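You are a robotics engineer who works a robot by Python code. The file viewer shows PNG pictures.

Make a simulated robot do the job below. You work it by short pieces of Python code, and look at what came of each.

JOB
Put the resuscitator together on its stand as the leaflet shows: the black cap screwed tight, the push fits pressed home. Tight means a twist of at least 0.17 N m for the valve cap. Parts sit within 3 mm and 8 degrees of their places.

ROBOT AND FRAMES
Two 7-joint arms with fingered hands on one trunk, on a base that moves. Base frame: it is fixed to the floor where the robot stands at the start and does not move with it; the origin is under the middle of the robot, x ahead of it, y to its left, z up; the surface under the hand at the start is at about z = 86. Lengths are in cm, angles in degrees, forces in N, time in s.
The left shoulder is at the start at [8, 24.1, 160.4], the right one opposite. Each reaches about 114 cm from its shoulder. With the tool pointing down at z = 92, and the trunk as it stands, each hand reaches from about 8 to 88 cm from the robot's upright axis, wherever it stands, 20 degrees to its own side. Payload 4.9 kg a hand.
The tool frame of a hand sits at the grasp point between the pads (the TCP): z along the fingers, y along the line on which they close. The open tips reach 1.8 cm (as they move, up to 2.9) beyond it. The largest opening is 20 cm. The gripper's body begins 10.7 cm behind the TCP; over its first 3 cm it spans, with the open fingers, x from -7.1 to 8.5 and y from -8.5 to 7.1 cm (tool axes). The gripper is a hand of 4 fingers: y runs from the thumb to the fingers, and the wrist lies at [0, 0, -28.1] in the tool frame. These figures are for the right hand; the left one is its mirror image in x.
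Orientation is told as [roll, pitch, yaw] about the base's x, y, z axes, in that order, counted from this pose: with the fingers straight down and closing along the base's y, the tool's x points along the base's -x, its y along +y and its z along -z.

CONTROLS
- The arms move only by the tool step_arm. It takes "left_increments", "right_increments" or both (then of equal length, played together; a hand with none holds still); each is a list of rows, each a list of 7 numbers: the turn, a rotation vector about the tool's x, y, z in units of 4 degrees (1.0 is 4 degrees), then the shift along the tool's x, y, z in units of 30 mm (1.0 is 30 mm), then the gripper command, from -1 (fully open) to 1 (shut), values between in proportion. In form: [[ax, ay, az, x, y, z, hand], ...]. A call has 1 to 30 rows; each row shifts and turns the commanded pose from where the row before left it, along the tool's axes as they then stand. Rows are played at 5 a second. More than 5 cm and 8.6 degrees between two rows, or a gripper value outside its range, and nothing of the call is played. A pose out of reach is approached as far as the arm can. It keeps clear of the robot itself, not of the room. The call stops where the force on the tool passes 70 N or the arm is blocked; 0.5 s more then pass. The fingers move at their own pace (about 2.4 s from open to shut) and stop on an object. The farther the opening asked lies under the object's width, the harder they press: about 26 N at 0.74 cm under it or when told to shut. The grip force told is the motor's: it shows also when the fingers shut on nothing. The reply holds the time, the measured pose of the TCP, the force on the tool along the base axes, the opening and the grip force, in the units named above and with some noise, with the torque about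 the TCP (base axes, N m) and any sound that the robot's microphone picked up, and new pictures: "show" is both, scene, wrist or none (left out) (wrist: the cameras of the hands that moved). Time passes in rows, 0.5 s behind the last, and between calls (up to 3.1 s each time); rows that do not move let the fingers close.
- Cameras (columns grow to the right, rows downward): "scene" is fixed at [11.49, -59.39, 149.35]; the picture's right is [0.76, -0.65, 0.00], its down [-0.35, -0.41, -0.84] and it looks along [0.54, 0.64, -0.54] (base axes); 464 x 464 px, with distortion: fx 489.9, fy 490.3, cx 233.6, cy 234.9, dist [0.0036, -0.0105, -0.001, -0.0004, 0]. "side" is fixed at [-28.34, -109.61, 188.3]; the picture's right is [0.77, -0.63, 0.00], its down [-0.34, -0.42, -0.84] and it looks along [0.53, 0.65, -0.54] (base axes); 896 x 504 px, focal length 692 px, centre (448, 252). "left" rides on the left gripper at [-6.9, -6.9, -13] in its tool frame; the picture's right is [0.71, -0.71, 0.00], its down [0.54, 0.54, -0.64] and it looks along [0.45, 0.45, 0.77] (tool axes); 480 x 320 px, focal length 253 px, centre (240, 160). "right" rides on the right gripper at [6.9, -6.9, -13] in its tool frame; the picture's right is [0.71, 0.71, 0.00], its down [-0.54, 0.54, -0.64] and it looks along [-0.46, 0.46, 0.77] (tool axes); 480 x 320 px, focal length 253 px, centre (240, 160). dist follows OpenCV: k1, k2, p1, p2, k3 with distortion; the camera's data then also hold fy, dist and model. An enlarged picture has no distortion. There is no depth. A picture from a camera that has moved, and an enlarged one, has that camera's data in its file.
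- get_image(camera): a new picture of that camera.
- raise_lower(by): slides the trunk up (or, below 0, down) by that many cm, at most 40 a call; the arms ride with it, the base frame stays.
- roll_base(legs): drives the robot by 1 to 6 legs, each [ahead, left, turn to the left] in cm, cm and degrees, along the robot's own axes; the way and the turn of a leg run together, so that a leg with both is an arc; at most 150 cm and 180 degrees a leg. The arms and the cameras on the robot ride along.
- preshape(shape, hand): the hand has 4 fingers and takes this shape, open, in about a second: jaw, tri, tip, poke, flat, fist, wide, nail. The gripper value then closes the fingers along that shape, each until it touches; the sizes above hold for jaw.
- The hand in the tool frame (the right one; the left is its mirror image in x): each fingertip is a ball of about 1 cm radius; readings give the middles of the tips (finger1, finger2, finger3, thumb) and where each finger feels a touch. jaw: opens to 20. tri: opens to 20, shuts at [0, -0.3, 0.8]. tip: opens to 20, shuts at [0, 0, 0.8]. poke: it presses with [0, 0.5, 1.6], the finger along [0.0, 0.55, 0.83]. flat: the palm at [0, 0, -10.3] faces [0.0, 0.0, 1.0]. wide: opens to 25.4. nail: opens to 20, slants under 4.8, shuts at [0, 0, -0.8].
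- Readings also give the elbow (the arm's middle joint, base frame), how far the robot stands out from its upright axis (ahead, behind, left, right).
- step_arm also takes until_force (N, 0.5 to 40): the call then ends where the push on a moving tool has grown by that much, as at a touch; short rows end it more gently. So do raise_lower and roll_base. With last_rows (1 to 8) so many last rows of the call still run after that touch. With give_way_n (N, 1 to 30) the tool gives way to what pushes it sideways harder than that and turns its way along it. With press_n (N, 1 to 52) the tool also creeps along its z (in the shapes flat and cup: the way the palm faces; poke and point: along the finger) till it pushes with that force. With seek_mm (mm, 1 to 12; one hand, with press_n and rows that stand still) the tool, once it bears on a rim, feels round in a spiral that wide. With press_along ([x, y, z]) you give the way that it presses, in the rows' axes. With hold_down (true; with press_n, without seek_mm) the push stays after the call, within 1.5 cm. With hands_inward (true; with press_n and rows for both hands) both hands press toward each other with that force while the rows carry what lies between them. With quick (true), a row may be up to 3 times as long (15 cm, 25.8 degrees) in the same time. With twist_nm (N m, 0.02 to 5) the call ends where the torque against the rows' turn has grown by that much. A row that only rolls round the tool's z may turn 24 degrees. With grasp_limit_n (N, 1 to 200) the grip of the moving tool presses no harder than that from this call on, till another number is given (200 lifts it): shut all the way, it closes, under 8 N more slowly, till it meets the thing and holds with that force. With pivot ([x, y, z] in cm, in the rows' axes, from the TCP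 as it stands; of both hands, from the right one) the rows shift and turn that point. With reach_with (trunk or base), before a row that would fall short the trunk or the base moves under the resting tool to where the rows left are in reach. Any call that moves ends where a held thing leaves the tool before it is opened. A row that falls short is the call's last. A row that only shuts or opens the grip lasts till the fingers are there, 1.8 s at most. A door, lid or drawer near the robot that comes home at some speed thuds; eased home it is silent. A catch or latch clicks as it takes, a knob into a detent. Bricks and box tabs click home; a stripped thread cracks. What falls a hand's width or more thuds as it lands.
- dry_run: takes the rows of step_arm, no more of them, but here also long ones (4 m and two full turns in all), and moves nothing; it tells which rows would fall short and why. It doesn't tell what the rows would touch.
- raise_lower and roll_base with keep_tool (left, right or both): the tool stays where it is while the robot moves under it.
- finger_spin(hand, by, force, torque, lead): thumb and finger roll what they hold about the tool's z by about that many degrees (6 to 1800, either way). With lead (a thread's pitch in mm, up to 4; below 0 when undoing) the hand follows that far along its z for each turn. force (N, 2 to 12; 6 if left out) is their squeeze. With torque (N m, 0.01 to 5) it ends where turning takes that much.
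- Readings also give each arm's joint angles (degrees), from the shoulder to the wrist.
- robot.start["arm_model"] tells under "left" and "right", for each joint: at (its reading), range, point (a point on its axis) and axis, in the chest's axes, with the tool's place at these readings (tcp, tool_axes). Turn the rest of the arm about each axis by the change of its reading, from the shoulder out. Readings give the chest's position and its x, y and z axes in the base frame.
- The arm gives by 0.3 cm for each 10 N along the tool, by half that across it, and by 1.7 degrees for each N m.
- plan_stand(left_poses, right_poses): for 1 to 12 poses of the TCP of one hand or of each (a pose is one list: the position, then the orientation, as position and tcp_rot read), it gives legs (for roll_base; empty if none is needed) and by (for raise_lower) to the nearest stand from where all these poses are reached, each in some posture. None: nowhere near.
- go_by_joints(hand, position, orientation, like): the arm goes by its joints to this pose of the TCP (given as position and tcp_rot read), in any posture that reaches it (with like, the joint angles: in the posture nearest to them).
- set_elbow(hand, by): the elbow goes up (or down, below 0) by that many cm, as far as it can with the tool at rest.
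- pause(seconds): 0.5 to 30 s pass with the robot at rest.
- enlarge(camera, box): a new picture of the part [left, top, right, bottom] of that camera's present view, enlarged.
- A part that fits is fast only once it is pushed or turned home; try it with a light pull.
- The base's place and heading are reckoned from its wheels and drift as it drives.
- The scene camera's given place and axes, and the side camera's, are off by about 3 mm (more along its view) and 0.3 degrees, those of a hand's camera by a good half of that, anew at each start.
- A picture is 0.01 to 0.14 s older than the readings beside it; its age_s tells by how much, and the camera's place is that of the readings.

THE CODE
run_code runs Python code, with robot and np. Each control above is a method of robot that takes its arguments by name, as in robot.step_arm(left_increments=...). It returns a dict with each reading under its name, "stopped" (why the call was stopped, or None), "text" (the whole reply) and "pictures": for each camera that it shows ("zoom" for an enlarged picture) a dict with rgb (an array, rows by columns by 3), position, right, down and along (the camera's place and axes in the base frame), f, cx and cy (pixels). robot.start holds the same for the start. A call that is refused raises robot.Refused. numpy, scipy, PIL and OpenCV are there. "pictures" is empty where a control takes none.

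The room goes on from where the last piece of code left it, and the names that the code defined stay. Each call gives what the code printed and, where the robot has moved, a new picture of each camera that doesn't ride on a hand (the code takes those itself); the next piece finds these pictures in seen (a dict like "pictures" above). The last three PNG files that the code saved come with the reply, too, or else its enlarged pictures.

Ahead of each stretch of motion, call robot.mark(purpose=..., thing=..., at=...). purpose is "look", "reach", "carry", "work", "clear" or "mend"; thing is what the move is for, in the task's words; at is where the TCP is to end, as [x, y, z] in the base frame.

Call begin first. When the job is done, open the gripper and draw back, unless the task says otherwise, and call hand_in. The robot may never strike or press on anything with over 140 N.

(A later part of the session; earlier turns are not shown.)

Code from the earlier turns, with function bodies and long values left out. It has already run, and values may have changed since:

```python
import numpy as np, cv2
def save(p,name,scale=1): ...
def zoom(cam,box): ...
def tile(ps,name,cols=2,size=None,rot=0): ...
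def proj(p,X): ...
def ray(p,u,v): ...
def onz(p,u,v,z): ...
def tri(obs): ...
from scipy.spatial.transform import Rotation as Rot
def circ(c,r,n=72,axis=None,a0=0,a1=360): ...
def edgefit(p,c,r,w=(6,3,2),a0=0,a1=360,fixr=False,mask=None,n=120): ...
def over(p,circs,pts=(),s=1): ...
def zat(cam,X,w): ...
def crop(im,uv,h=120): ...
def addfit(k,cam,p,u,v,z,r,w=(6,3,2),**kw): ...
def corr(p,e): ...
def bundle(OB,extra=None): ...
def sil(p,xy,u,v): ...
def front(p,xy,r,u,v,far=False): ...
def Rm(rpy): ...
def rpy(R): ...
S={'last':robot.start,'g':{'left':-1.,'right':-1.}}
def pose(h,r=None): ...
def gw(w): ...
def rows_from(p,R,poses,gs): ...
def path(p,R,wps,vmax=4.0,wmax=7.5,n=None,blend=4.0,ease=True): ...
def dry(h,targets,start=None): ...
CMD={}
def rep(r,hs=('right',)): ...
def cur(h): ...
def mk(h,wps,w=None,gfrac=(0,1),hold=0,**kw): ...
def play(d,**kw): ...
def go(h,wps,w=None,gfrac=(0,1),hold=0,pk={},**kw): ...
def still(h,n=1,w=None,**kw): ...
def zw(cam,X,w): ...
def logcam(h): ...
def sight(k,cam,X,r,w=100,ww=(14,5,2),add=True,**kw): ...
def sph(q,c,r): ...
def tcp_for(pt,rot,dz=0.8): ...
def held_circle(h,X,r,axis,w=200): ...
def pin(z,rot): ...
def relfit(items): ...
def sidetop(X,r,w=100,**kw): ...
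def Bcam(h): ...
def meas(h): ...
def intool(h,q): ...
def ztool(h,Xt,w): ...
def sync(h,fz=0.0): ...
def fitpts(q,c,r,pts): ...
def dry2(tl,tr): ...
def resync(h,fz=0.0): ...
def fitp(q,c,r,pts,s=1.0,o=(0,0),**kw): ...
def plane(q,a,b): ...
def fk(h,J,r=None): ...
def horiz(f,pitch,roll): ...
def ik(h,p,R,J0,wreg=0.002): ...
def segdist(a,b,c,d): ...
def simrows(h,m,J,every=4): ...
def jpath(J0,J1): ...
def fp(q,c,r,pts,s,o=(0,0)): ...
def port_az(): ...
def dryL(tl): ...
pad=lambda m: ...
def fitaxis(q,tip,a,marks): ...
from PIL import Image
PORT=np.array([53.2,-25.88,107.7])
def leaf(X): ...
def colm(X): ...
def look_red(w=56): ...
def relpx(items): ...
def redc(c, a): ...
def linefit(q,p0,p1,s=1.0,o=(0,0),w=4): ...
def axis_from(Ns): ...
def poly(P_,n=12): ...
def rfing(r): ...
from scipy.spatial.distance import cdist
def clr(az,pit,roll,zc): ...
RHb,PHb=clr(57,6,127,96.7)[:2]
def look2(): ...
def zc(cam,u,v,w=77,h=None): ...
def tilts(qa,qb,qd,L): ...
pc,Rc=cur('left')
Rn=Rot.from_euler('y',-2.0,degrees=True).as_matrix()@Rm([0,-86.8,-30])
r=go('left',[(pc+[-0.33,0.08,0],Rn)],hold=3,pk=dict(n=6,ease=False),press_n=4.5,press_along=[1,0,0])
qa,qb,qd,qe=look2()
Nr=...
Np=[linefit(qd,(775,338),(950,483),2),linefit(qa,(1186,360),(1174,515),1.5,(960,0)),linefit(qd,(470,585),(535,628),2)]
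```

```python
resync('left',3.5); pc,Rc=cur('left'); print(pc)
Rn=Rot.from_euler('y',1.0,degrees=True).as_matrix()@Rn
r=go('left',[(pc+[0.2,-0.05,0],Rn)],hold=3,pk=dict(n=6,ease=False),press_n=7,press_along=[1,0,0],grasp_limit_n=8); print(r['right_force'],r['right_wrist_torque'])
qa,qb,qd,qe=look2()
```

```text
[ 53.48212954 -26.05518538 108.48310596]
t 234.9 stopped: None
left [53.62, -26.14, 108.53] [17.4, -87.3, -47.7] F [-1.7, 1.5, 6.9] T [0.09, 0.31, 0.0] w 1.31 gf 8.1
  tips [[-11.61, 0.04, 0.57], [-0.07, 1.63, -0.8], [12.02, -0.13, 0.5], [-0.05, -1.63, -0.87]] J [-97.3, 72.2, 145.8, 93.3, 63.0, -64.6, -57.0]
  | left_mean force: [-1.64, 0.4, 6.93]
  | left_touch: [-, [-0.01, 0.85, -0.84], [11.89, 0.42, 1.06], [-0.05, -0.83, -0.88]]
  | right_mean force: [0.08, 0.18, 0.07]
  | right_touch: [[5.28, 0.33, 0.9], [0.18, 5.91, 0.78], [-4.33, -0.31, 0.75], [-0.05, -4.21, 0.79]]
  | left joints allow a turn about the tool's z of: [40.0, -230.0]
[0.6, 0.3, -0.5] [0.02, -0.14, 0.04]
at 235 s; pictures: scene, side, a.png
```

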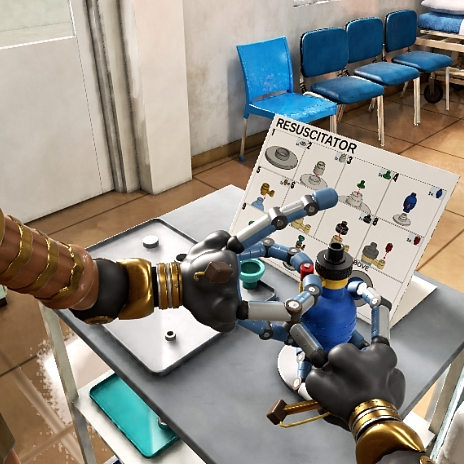

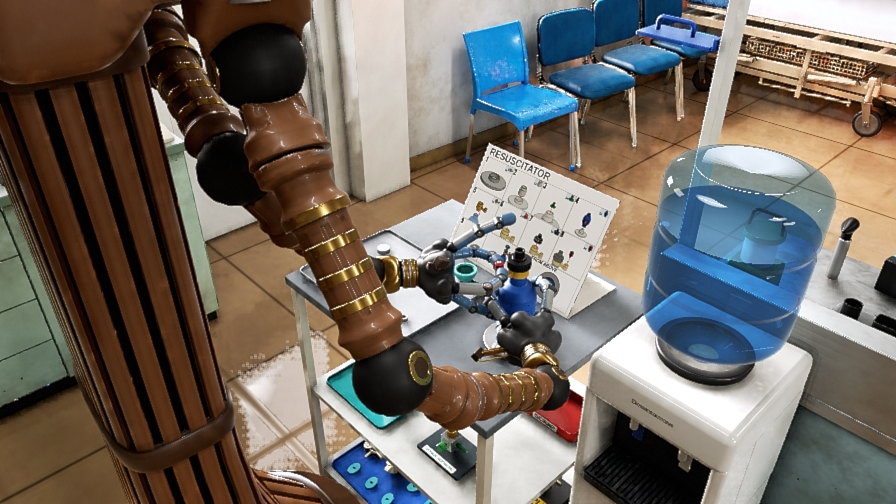

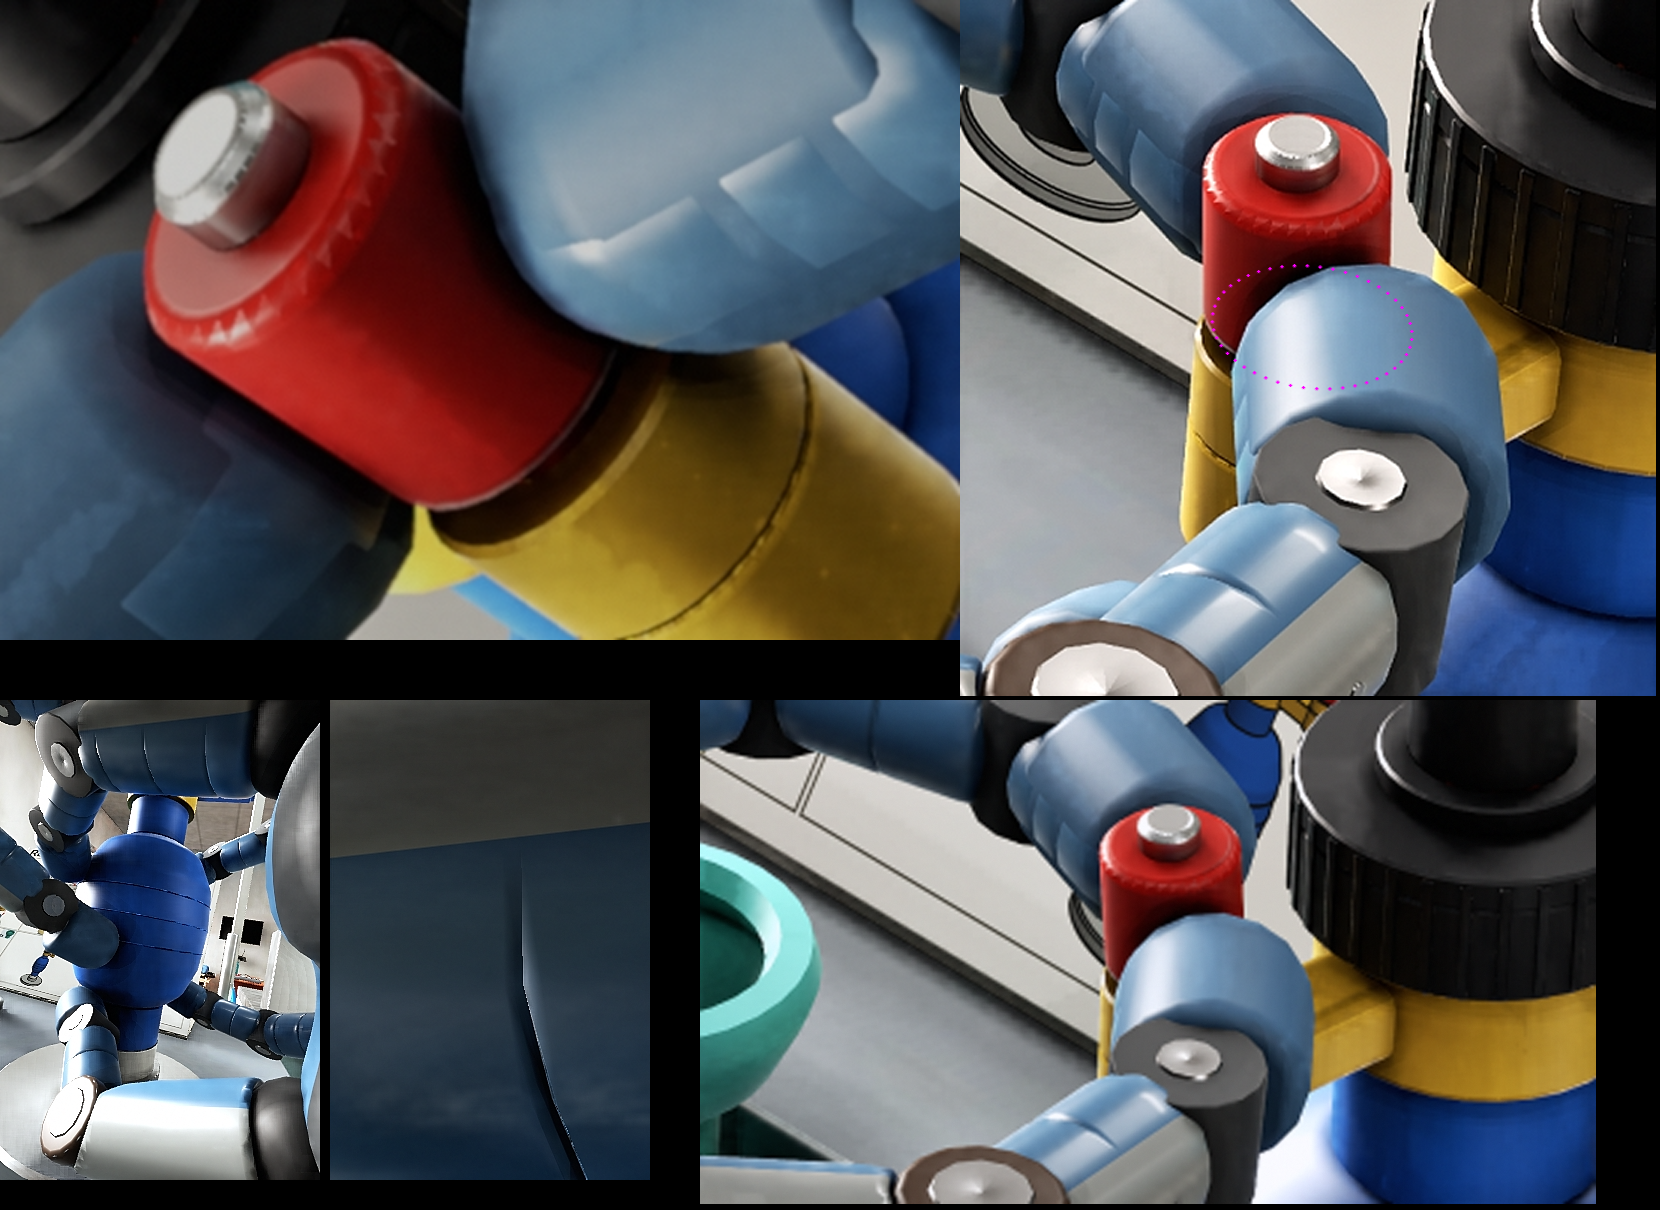

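```python
resync('left',6.9); pc,Rc=cur('left'); print(pc)
CMD['left']=(pc,Rn)
Rn=Rot.from_rotvec(np.radians([1.3,3.3,0])).as_matrix()@Rn
r=go('left',[(pc+[0.16,-0.04,0],Rn)],hold=3,pk=dict(n=4,ease=False),press_n=10,press_along=[1,0,0],grasp_limit_n=11); print(r['right_force'],r['right_wrist_torque'])
qa,qb,qd,qe=look2()
```

```text
[ 53.63557457 -26.12317143 108.21914508]
t 236.6 stopped: None
left [53.82, -26.28, 108.07] [-0.2, -84.7, -30.0] F [-0.6, 0.0, 7.1] T [0.06, 0.05, 0.02] w 1.34 gf 10.3
  tips [[-11.61, 0.04, 0.57], [0.02, 1.6, -0.81], [11.63, 0.01, 0.58], [-0.05, -1.63, -0.87]] J [-97.0, 73.6, 145.8, 94.5, 60.4, -62.5, -55.2]
  | left_mean force: [-0.74, -0.32, 7.12]
  | left_touch: [-, [-0.03, 0.93, -0.81], -, [-0.01, -0.78, -0.86]]
  | right_mean force: [0.31, 0.61, 0.0]
  | right_touch: [[5.27, 0.24, 0.92], [0.3, 5.89, 0.8], [-4.44, -0.31, 0.65], [-0.05, -4.31, 0.82]]
  | left joints allow a turn about the tool's z of: [40.0, -220.0]
  | heard: snap
[0.0, -0.4, -0.4] [-0.04, -0.14, 0.03]
at 237 s; pictures: scene, side, a.png
```

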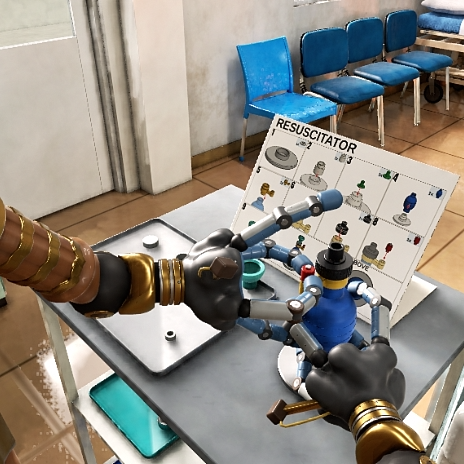

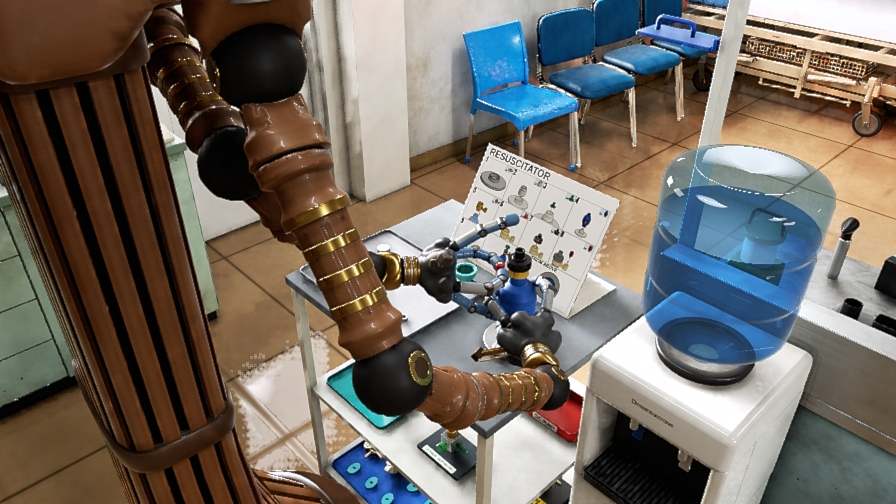

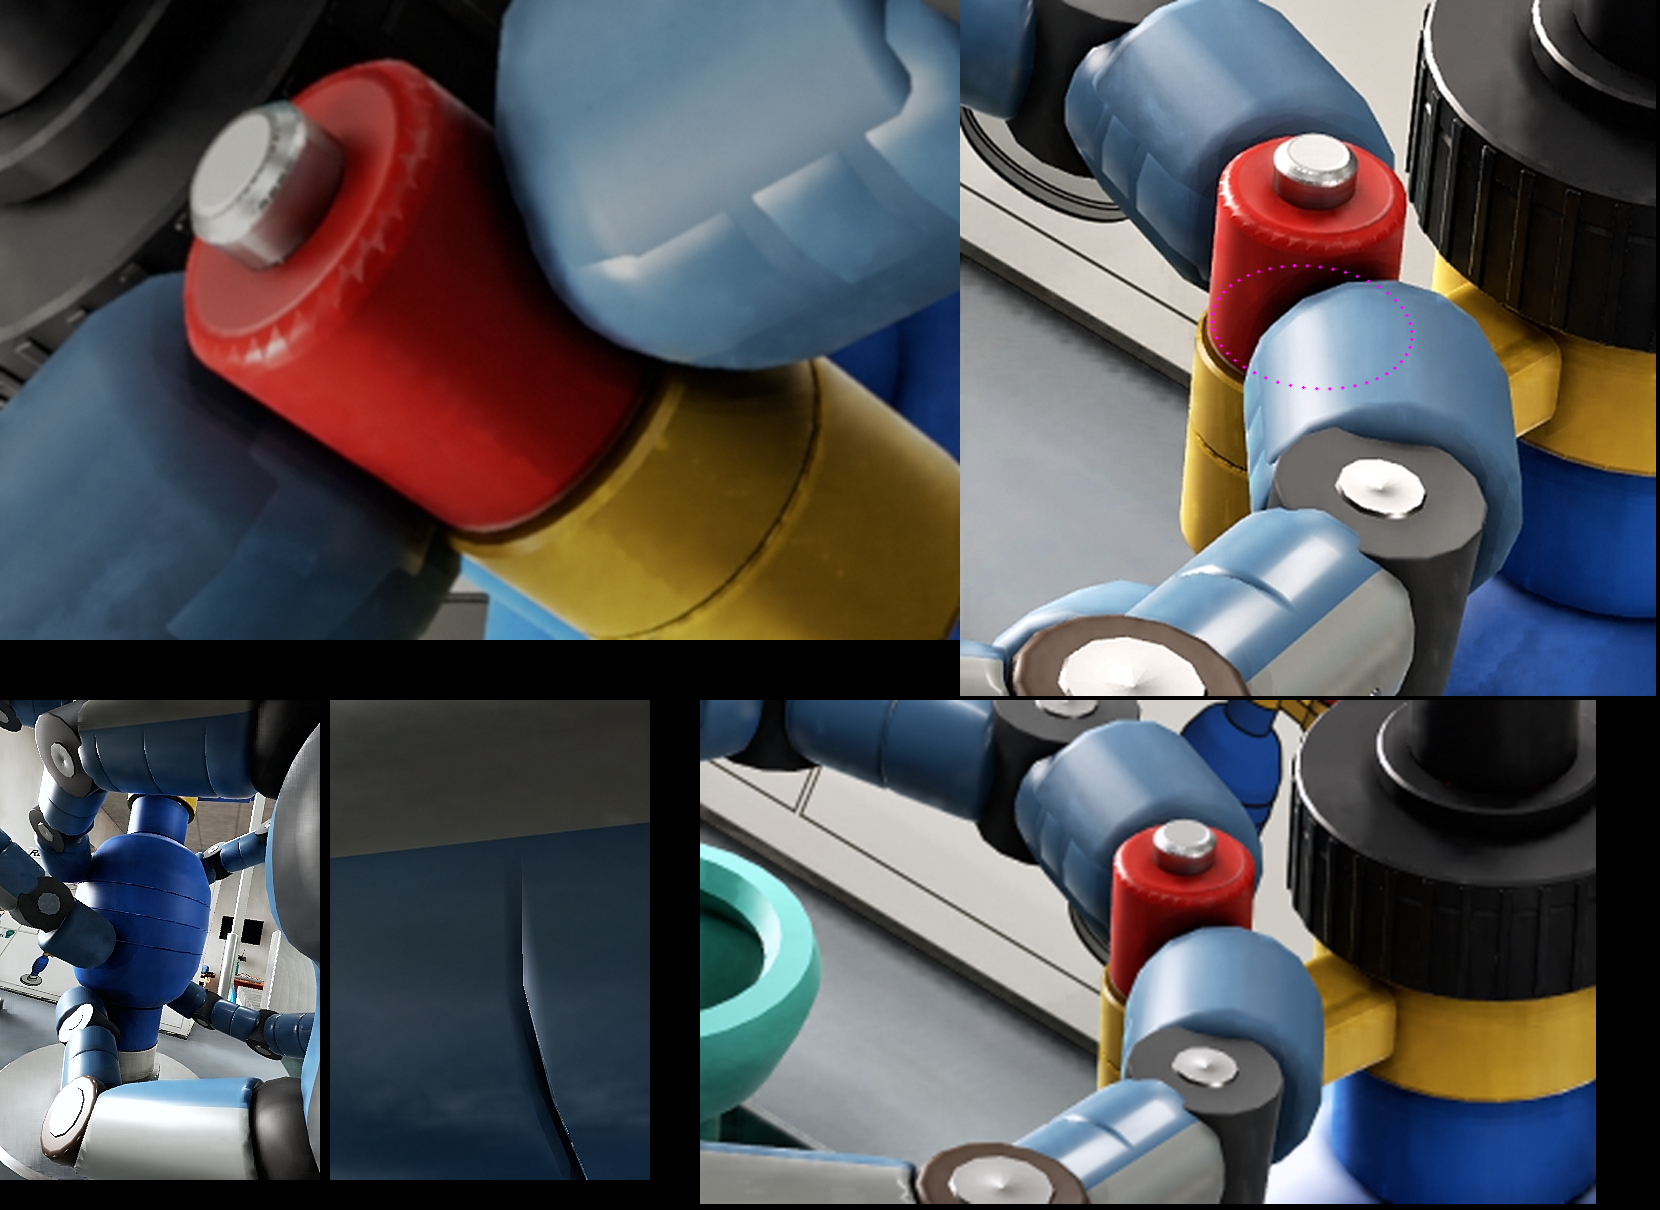

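```python
resync('left',7.1); pc,Rc=cur('left'); CMD['left']=(pc,Rn)
robot.mark(purpose='work',thing='red relief valve (light pull)',at=[float(v) for v in pc+[0,0,0.33]])
r=go('left',[(pc+[0,0,0.33],Rn)],hold=3,pk=dict(n=5,ease=False),until_force=9.5); print(r['right_force'],r['right_wrist_torque'])
qa,qb,qd,qe=look2()
```

```text
t 238.3 stopped: None
left [53.92, -26.01, 108.16] [0.7, -84.5, -30.8] F [0.9, -0.3, 2.8] T [0.02, 0.03, 0.03] w 1.34 gf 10.8
  tips [[-11.61, 0.04, 0.57], [0.15, 1.55, -0.81], [11.63, 0.01, 0.58], [-0.05, -1.63, -0.87]] J [-97.1, 73.7, 145.7, 94.8, 60.3, -62.4, -55.1]
  | left_mean force: [0.52, 0.34, 2.01]
  | left_touch: [-, [-0.06, 0.9, -0.81], -, [0.01, -0.79, -0.86]]
  | right_mean force: [0.34, 0.49, -0.19]
  | right_touch: [[5.31, 0.27, 0.91], [0.27, 5.86, 0.81], [-4.36, -0.33, 0.67], [-0.14, -4.33, 0.84]]
  | left joints allow a turn about the tool's z of: [40.0, -220.0]
[0.0, 0.0, -0.4] [0.02, -0.13, 0.0]
at 238 s; pictures: scene, side, a.png
```

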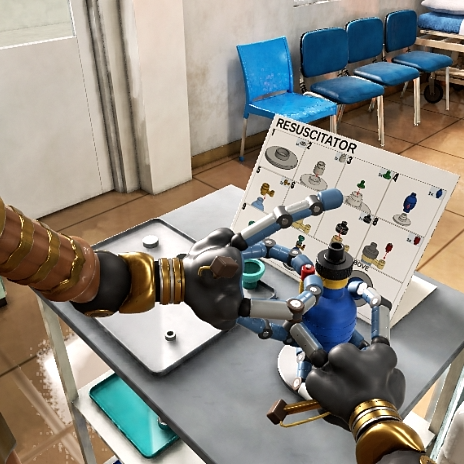

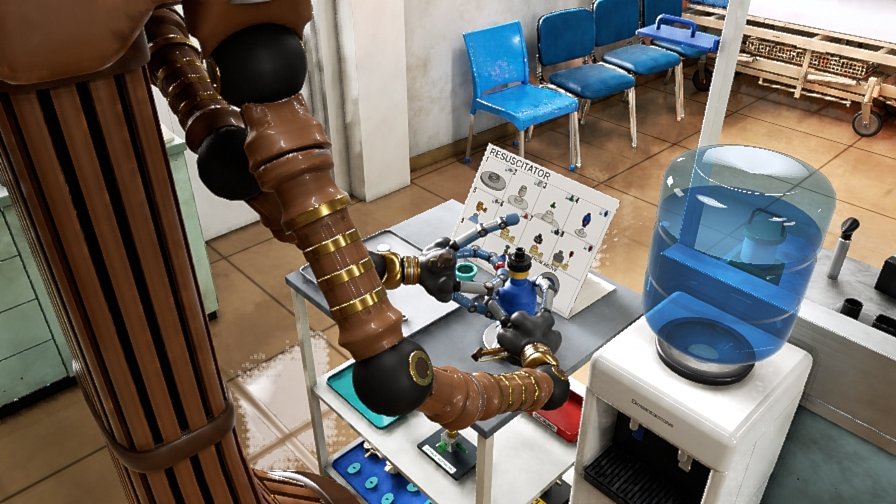

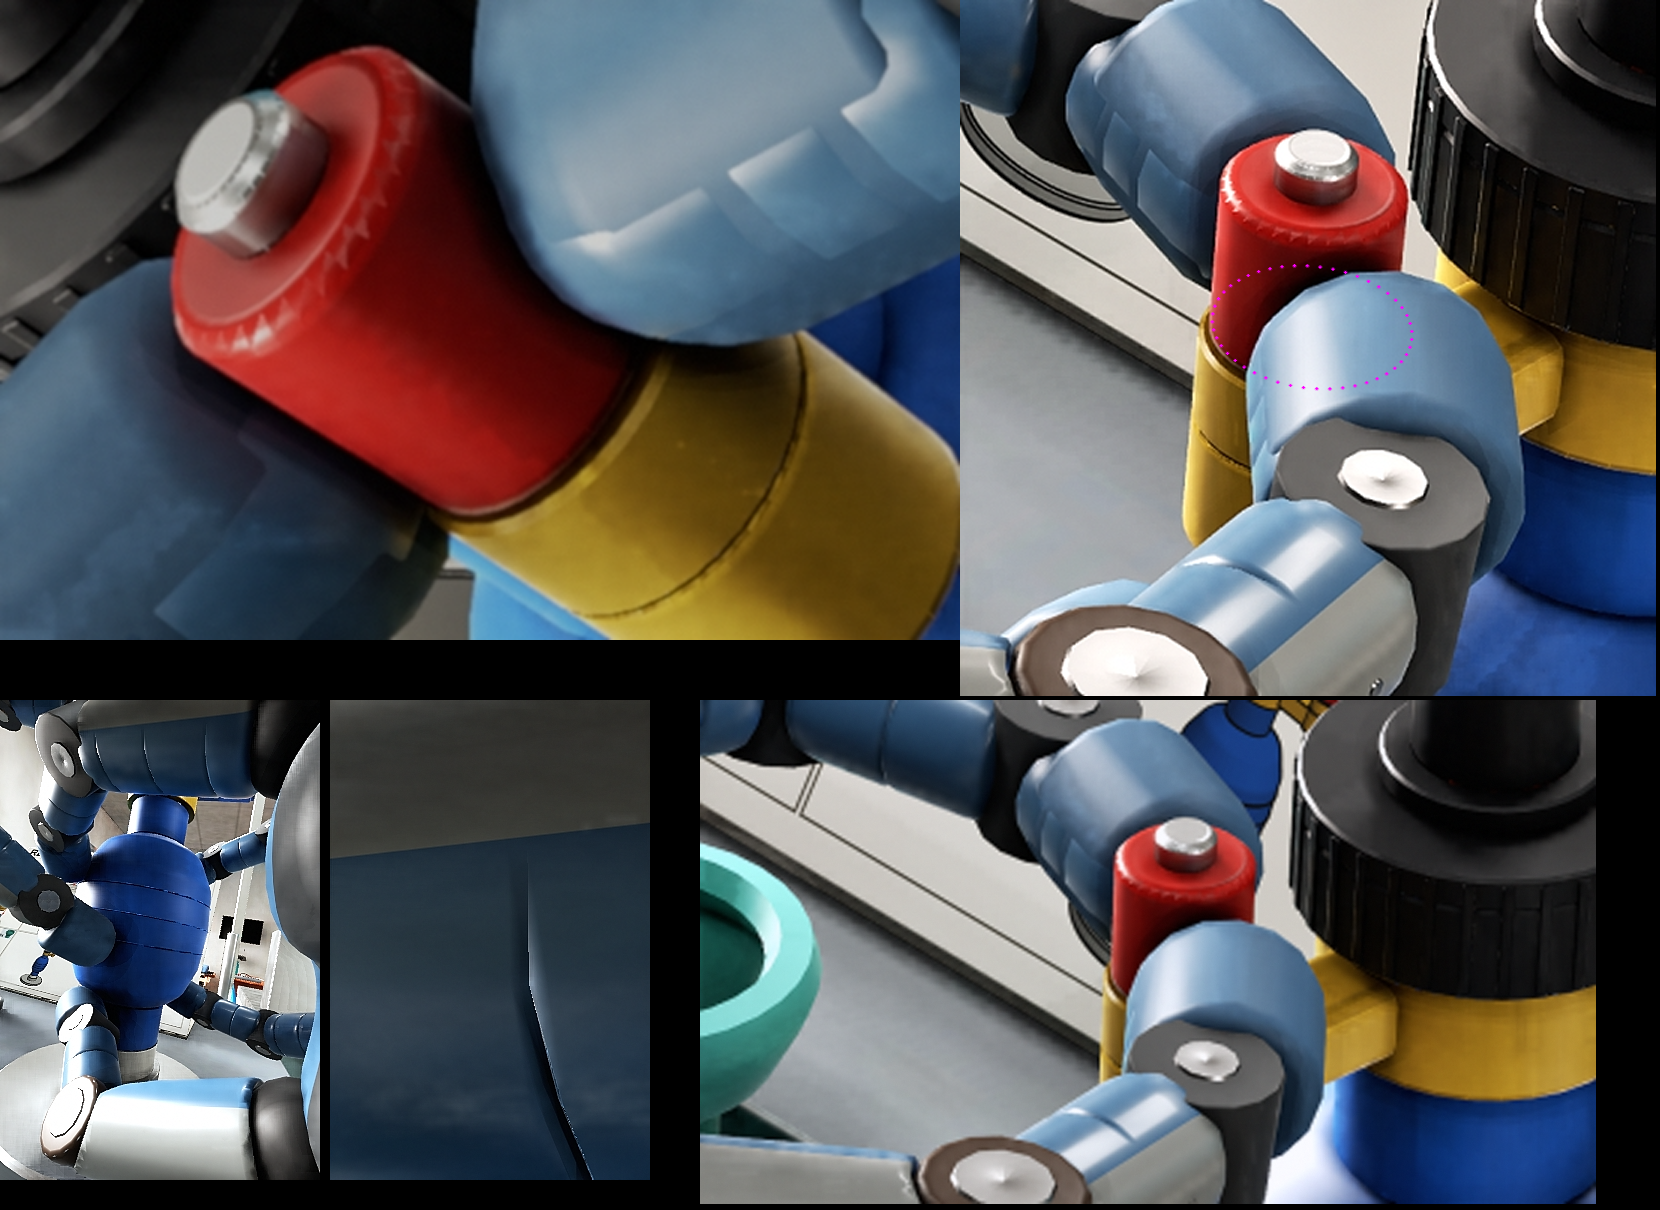

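```python
pc,Rc=cur('left')
r=go('left',[(pc+[0,0,0.3],Rc)],hold=3,pk=dict(n=3,ease=False),until_force=5.5); print(r['right_force'],r['right_wrist_torque'])
qa,qb,qd,qe=look2()
```

```text
t 239.7 stopped: None
left [53.93, -26.15, 108.38] [1.9, -84.7, -32.1] F [1.5, 0.4, -4.0] T [0.06, -0.06, -0.06] w 1.35 gf 10.9
  tips [[-11.61, 0.04, 0.57], [0.17, 1.63, -0.77], [11.63, 0.01, 0.58], [0.03, -1.65, -0.74]] J [-97.2, 73.9, 145.6, 95.3, 60.1, -62.4, -55.0]
  | left_mean force: [2.23, -0.11, -3.74]
  | left_touch: [-, [0.16, 0.91, -0.76], -, [0.12, -0.8, -0.86]]
  | right_mean force: [-1.91, 0.53, 1.36]
  | right_touch: [[5.35, 0.28, 0.85], [0.33, 5.89, 0.74], [-4.31, -0.27, 0.68], [-0.15, -4.28, 0.74]]
  | left joints allow a turn about the tool's z of: [40.0, -220.0]
[-1.2, 0.1, 1.3] [0.08, -0.06, 0.0]
at 240 s; pictures: scene, side, a.png
```

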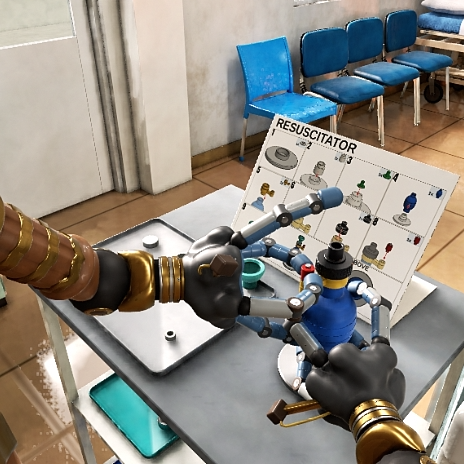

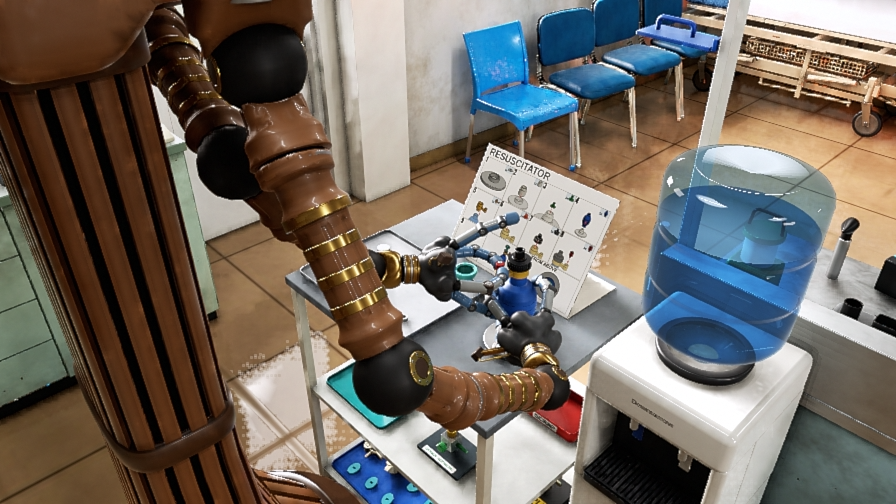

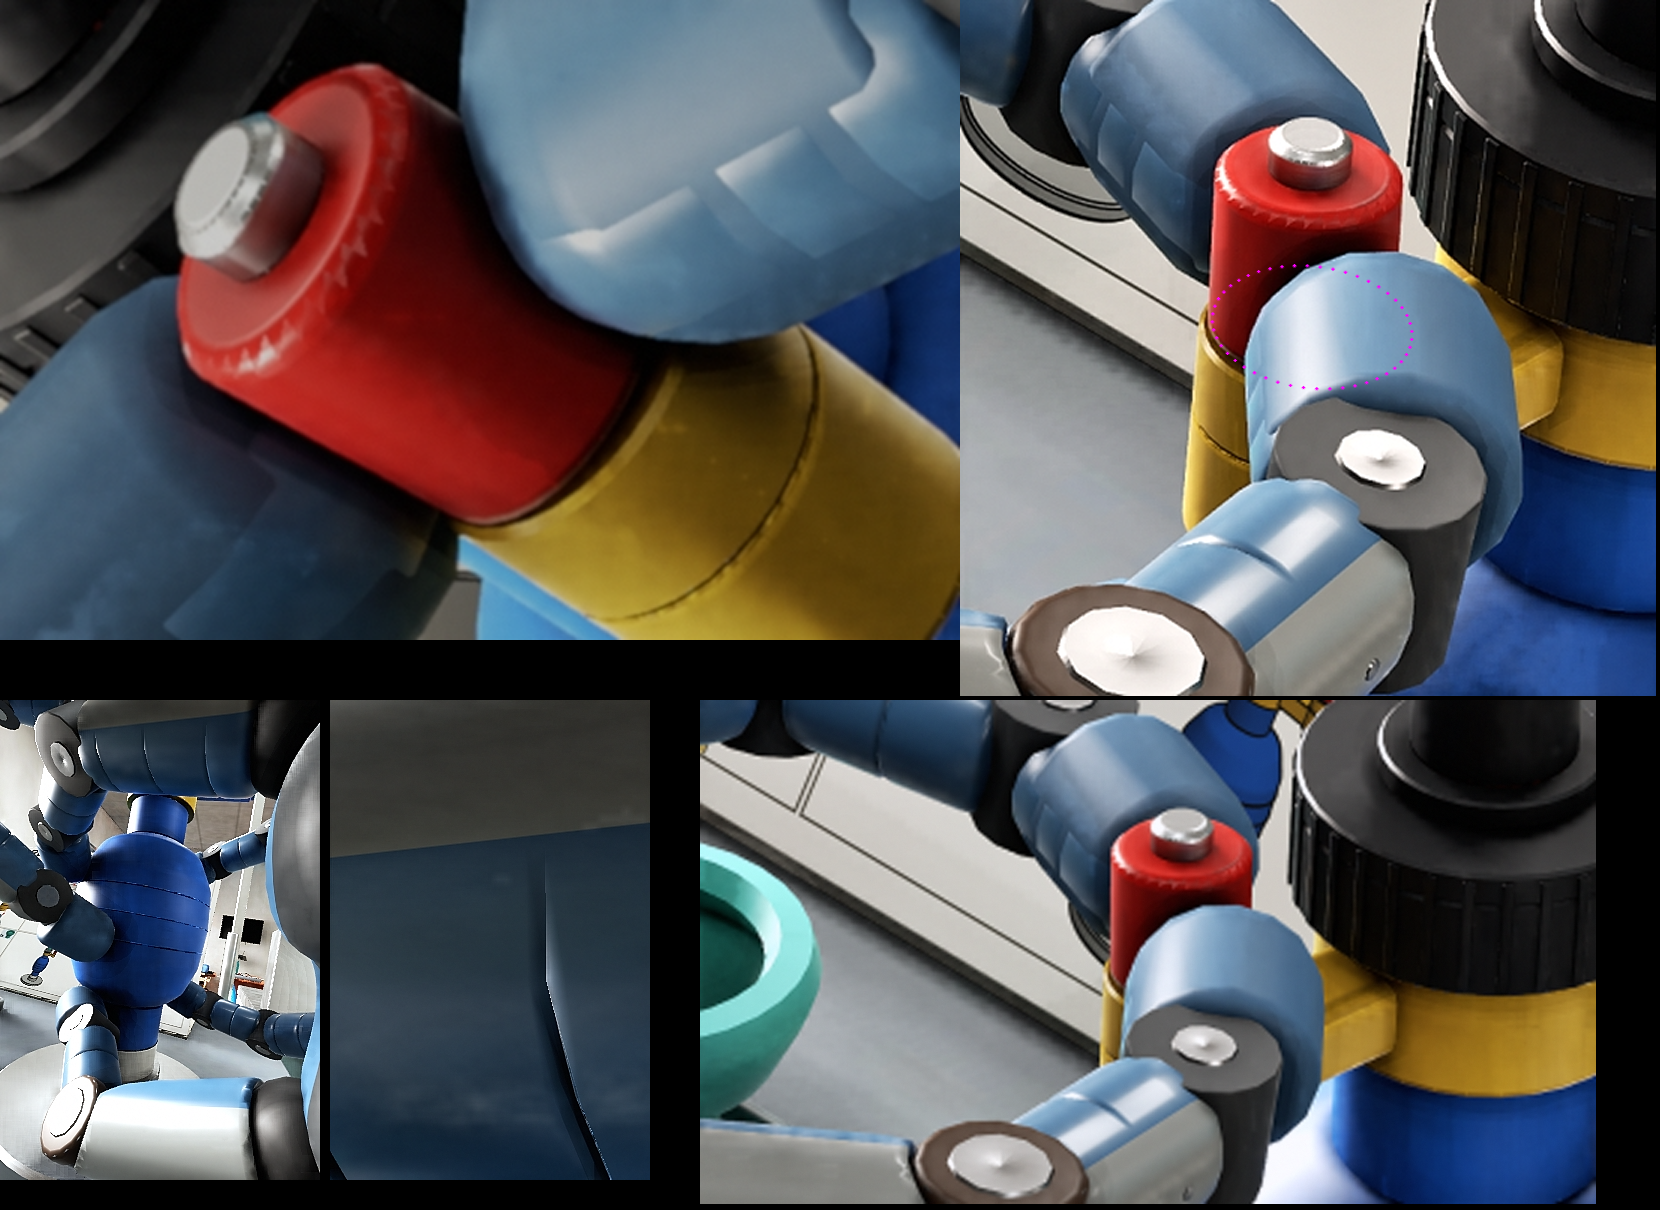

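```python
TE=np.array([64.1,-2.6,91.3])
qs=zw('scene',TE-[0,0,2],50); qd=zw('side',TE-[0,0,2],64)
cs=[(TE,2.7),(TE-[0,0,0.5],3.0),(TE-[0,0,2.9],1.49),(TE-[0,0,4.95],1.49)]
Image.fromarray(over(qs,cs,s=2)).save('a.png'); Image.fromarray(over(qd,cs,s=1.5)).save('b.png')
```

```text
at 240 s; pictures: a.png, b.png
```

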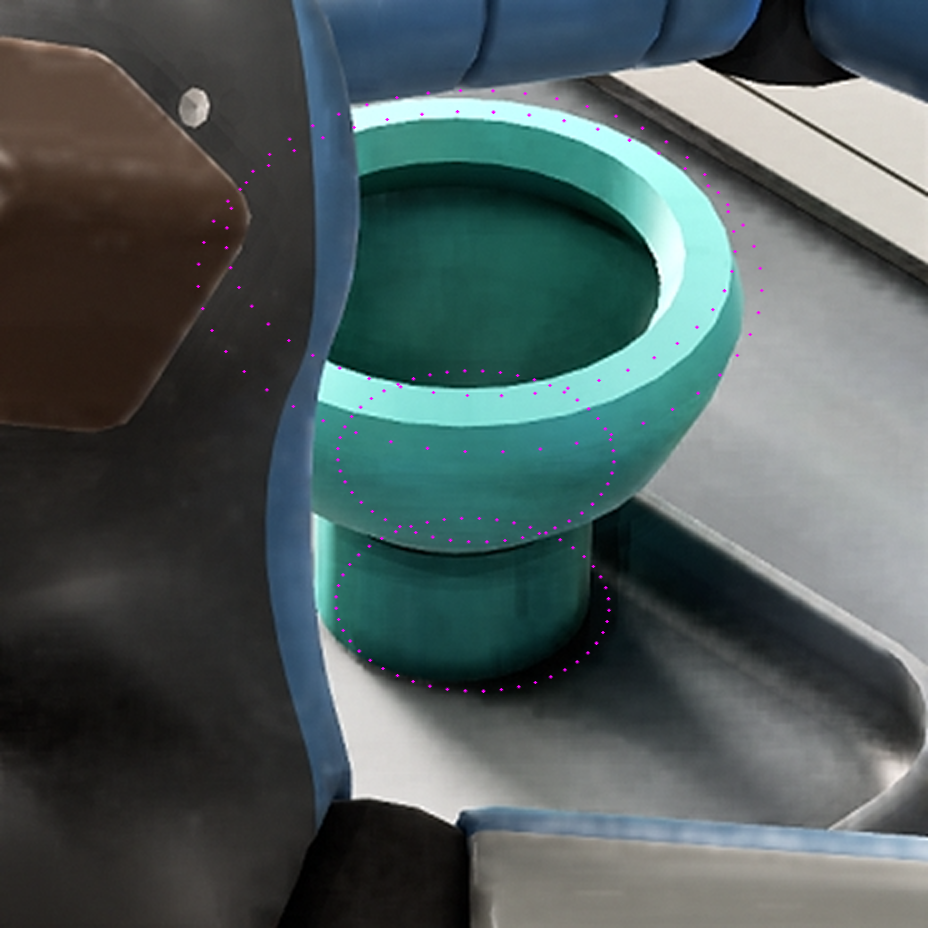

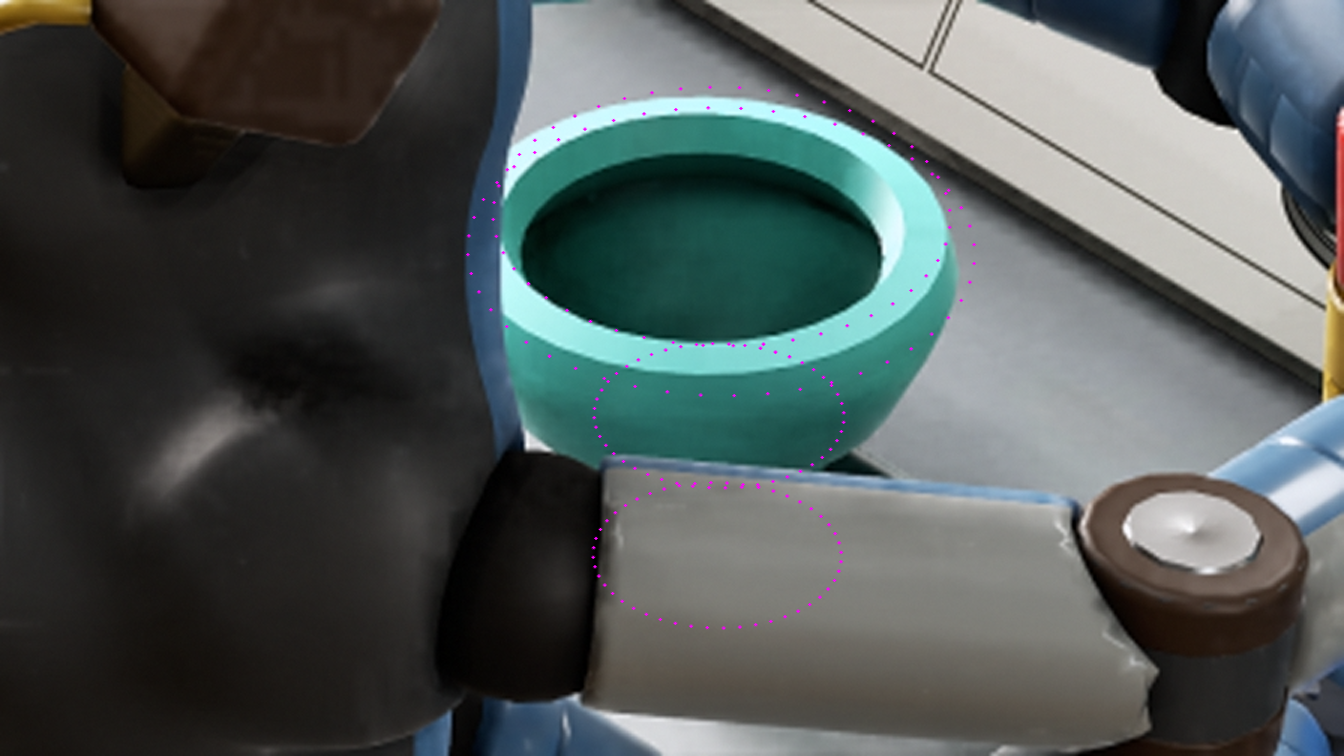

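```python
TE=np.array([64.05,-2.35,91.3])
pc,Rc=cur('left')
p1=pc+[0.08,0,-0.22]; zt=Rc[:,2].copy(); zt[2]=0; zt/=np.linalg.norm(zt)
rows0=rows_from(pc,Rc,[(p1,Rc),(p1,Rc)],[1.0,gw(3.2)])
CMD['left']=(p1,Rc); S['g']['left']=gw(3.2)
RTe=[0,0,-70]
wps=[(p1-5*zt+[0,0,0.8],Rc),([49,-13,111.5],[0,-78,-48]),([58,-1,107],[0,-22,-66]),([TE[0],TE[1],101],RTe),([TE[0],TE[1],95.5],RTe)]
m=mk('left',wps,w=8.6,gfrac=(0.3,0.7),vmax=3.6,wmax=7.2,blend=3.0); print(len(m[0]))
ps=path(p1,Rc,[(np.array(a_,float),Rm(b_) if np.shape(b_)==(3,) else b_) for a_,b_ in wps],vmax=3.6,wmax=7.2,blend=3.0)
ptsH={'f1':([-14.5,0,-1.2],1.2),'f3':([14.4,0,-1.1],1.2),'cam':([-6.9,-6.9,-13],2.5),'th':([0,-7.5,-4.5],1.4),'f2':([0,7.5,-4.5],1.4)}
RF=PHb+rfing(5.6)@RHb.T
for k,(t,rad) in ptsH.items():
    Xs_=np.array([a_+b_@t for a_,b_ in ps])
    print(k,'leaflet',round(min(leaf(x) for x in Xs_)-rad,1),'column',round(min(colm(x) for x in Xs_)-rad,1),'right fingers',round(cdist(Xs_,RF).min()-rad-1.3,1),'low',round(Xs_[:,2].min()-rad,1))
CMD['left']=(pc,Rc); S['g']['left']=1.0
t=robot.dry_run(left_increments=rows0+m[0])['text']; print(t)
```

```text
20
f1 leaflet 8.1 column 9.1 right fingers 11.2 low 95.5
f3 leaflet 14.8 column 2.9 right fingers 1.5 low 93.0
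cam leaflet 20.7 column 9.7 right fingers 11.7 low 106.0
th leaflet 19.1 column 11.0 right fingers 6.4 low 98.6
f2 leaflet 7.1 column 7.8 right fingers 7.9 low 98.6
every row is in reach
left fingertips at the last pose, as now bent (base frame): [[68.1, -13.2, 94.9], [65.6, -1.5, 96.3], [60.2, 8.6, 94.9], [62.6, -2.8, 96.3]]
at 240 s; pictures: scene, side
```

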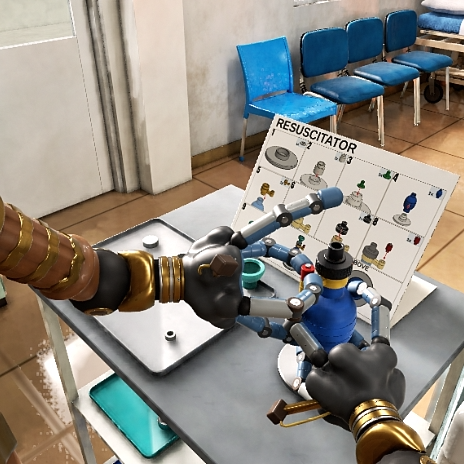

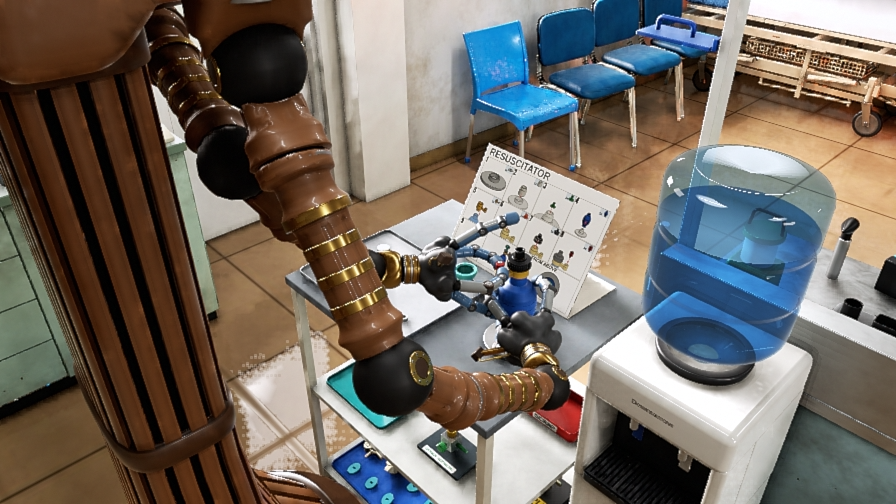

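```python
pb=p1-4*zt+[0,0,0.6]
robot.mark(purpose='clear',thing='red relief valve',at=[float(v) for v in pb])
g=gw(3.2)
rows=rows0+rows_from(p1,Rc,[(p1+(pb-p1)*k,Rc) for k in (0.2,0.6,1.0)],[g]*3)
r=play({'left':(rows,(pb,Rc),g)})
if not r['stopped'] and not r.get('left_touch'):
    robot.mark(purpose='reach',thing='teal mask',at=[TE[0],TE[1],91.2])
    r=go('left',wps[1:],w=8.6,gfrac=(0.2,0.65),pk=dict(vmax=3.6,wmax=7.2,blend=3.0))
qs=zw('scene',TE-[0,0,0],80); ql=zw('left',TE-[0,0,1],160); qp=zw('scene',PORT+[1.5,0,0.6],70)
cs=[(TE,2.45),(TE-[0,0,0.9],3.0),(TE-[0,0,4.95],1.49)]
tile([over(qs,cs,s=1.5),qp,over(ql,cs,s=1.5)],'a.png',2)
```

```text
t 242.0 stopped: None
left [50.36, -24.01, 108.92] [0.5, -84.1, -30.6] F [0.3, 0.0, -0.5] T [-0.01, -0.01, -0.01] w 3.11 gf 0.1
  tips [[-14.36, 0.06, -1.07], [-0.03, 2.64, -0.83], [14.17, 0.0, -0.98], [0.0, -2.57, -0.81]] J [-102.3, 73.9, 146.8, 100.4, 62.5, -62.7, -51.8]
  | right_touch: [[5.27, 0.33, 0.79], [0.27, 5.87, 0.85], [-4.39, -0.31, 0.71], [-0.07, -4.28, 0.79]]
  | left joints allow a turn about the tool's z of: [10.0, -220.0]
t 246.4 stopped: None
left [64.1, -2.34, 95.47] [0.1, -0.1, -70.0] F [0.5, -0.1, -0.4] T [-0.02, 0.0, -0.02] w 8.66 gf 0.2
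  tips [[-14.36, 0.06, -1.07], [0.01, 5.19, 0.86], [14.53, -0.04, -1.26], [-0.08, -5.31, 0.8]] J [-70.8, 51.6, 92.0, 80.0, -51.9, -82.0, 7.4]
  | right_touch: [[5.27, 0.26, 0.91], [0.3, 5.91, 0.8], [-4.35, -0.29, 0.68], [-0.07, -4.36, 0.81]]
  | left joints allow a turn about the tool's z of: [200.0, -170.0]
at 246 s; pictures: scene, side, a.png
```

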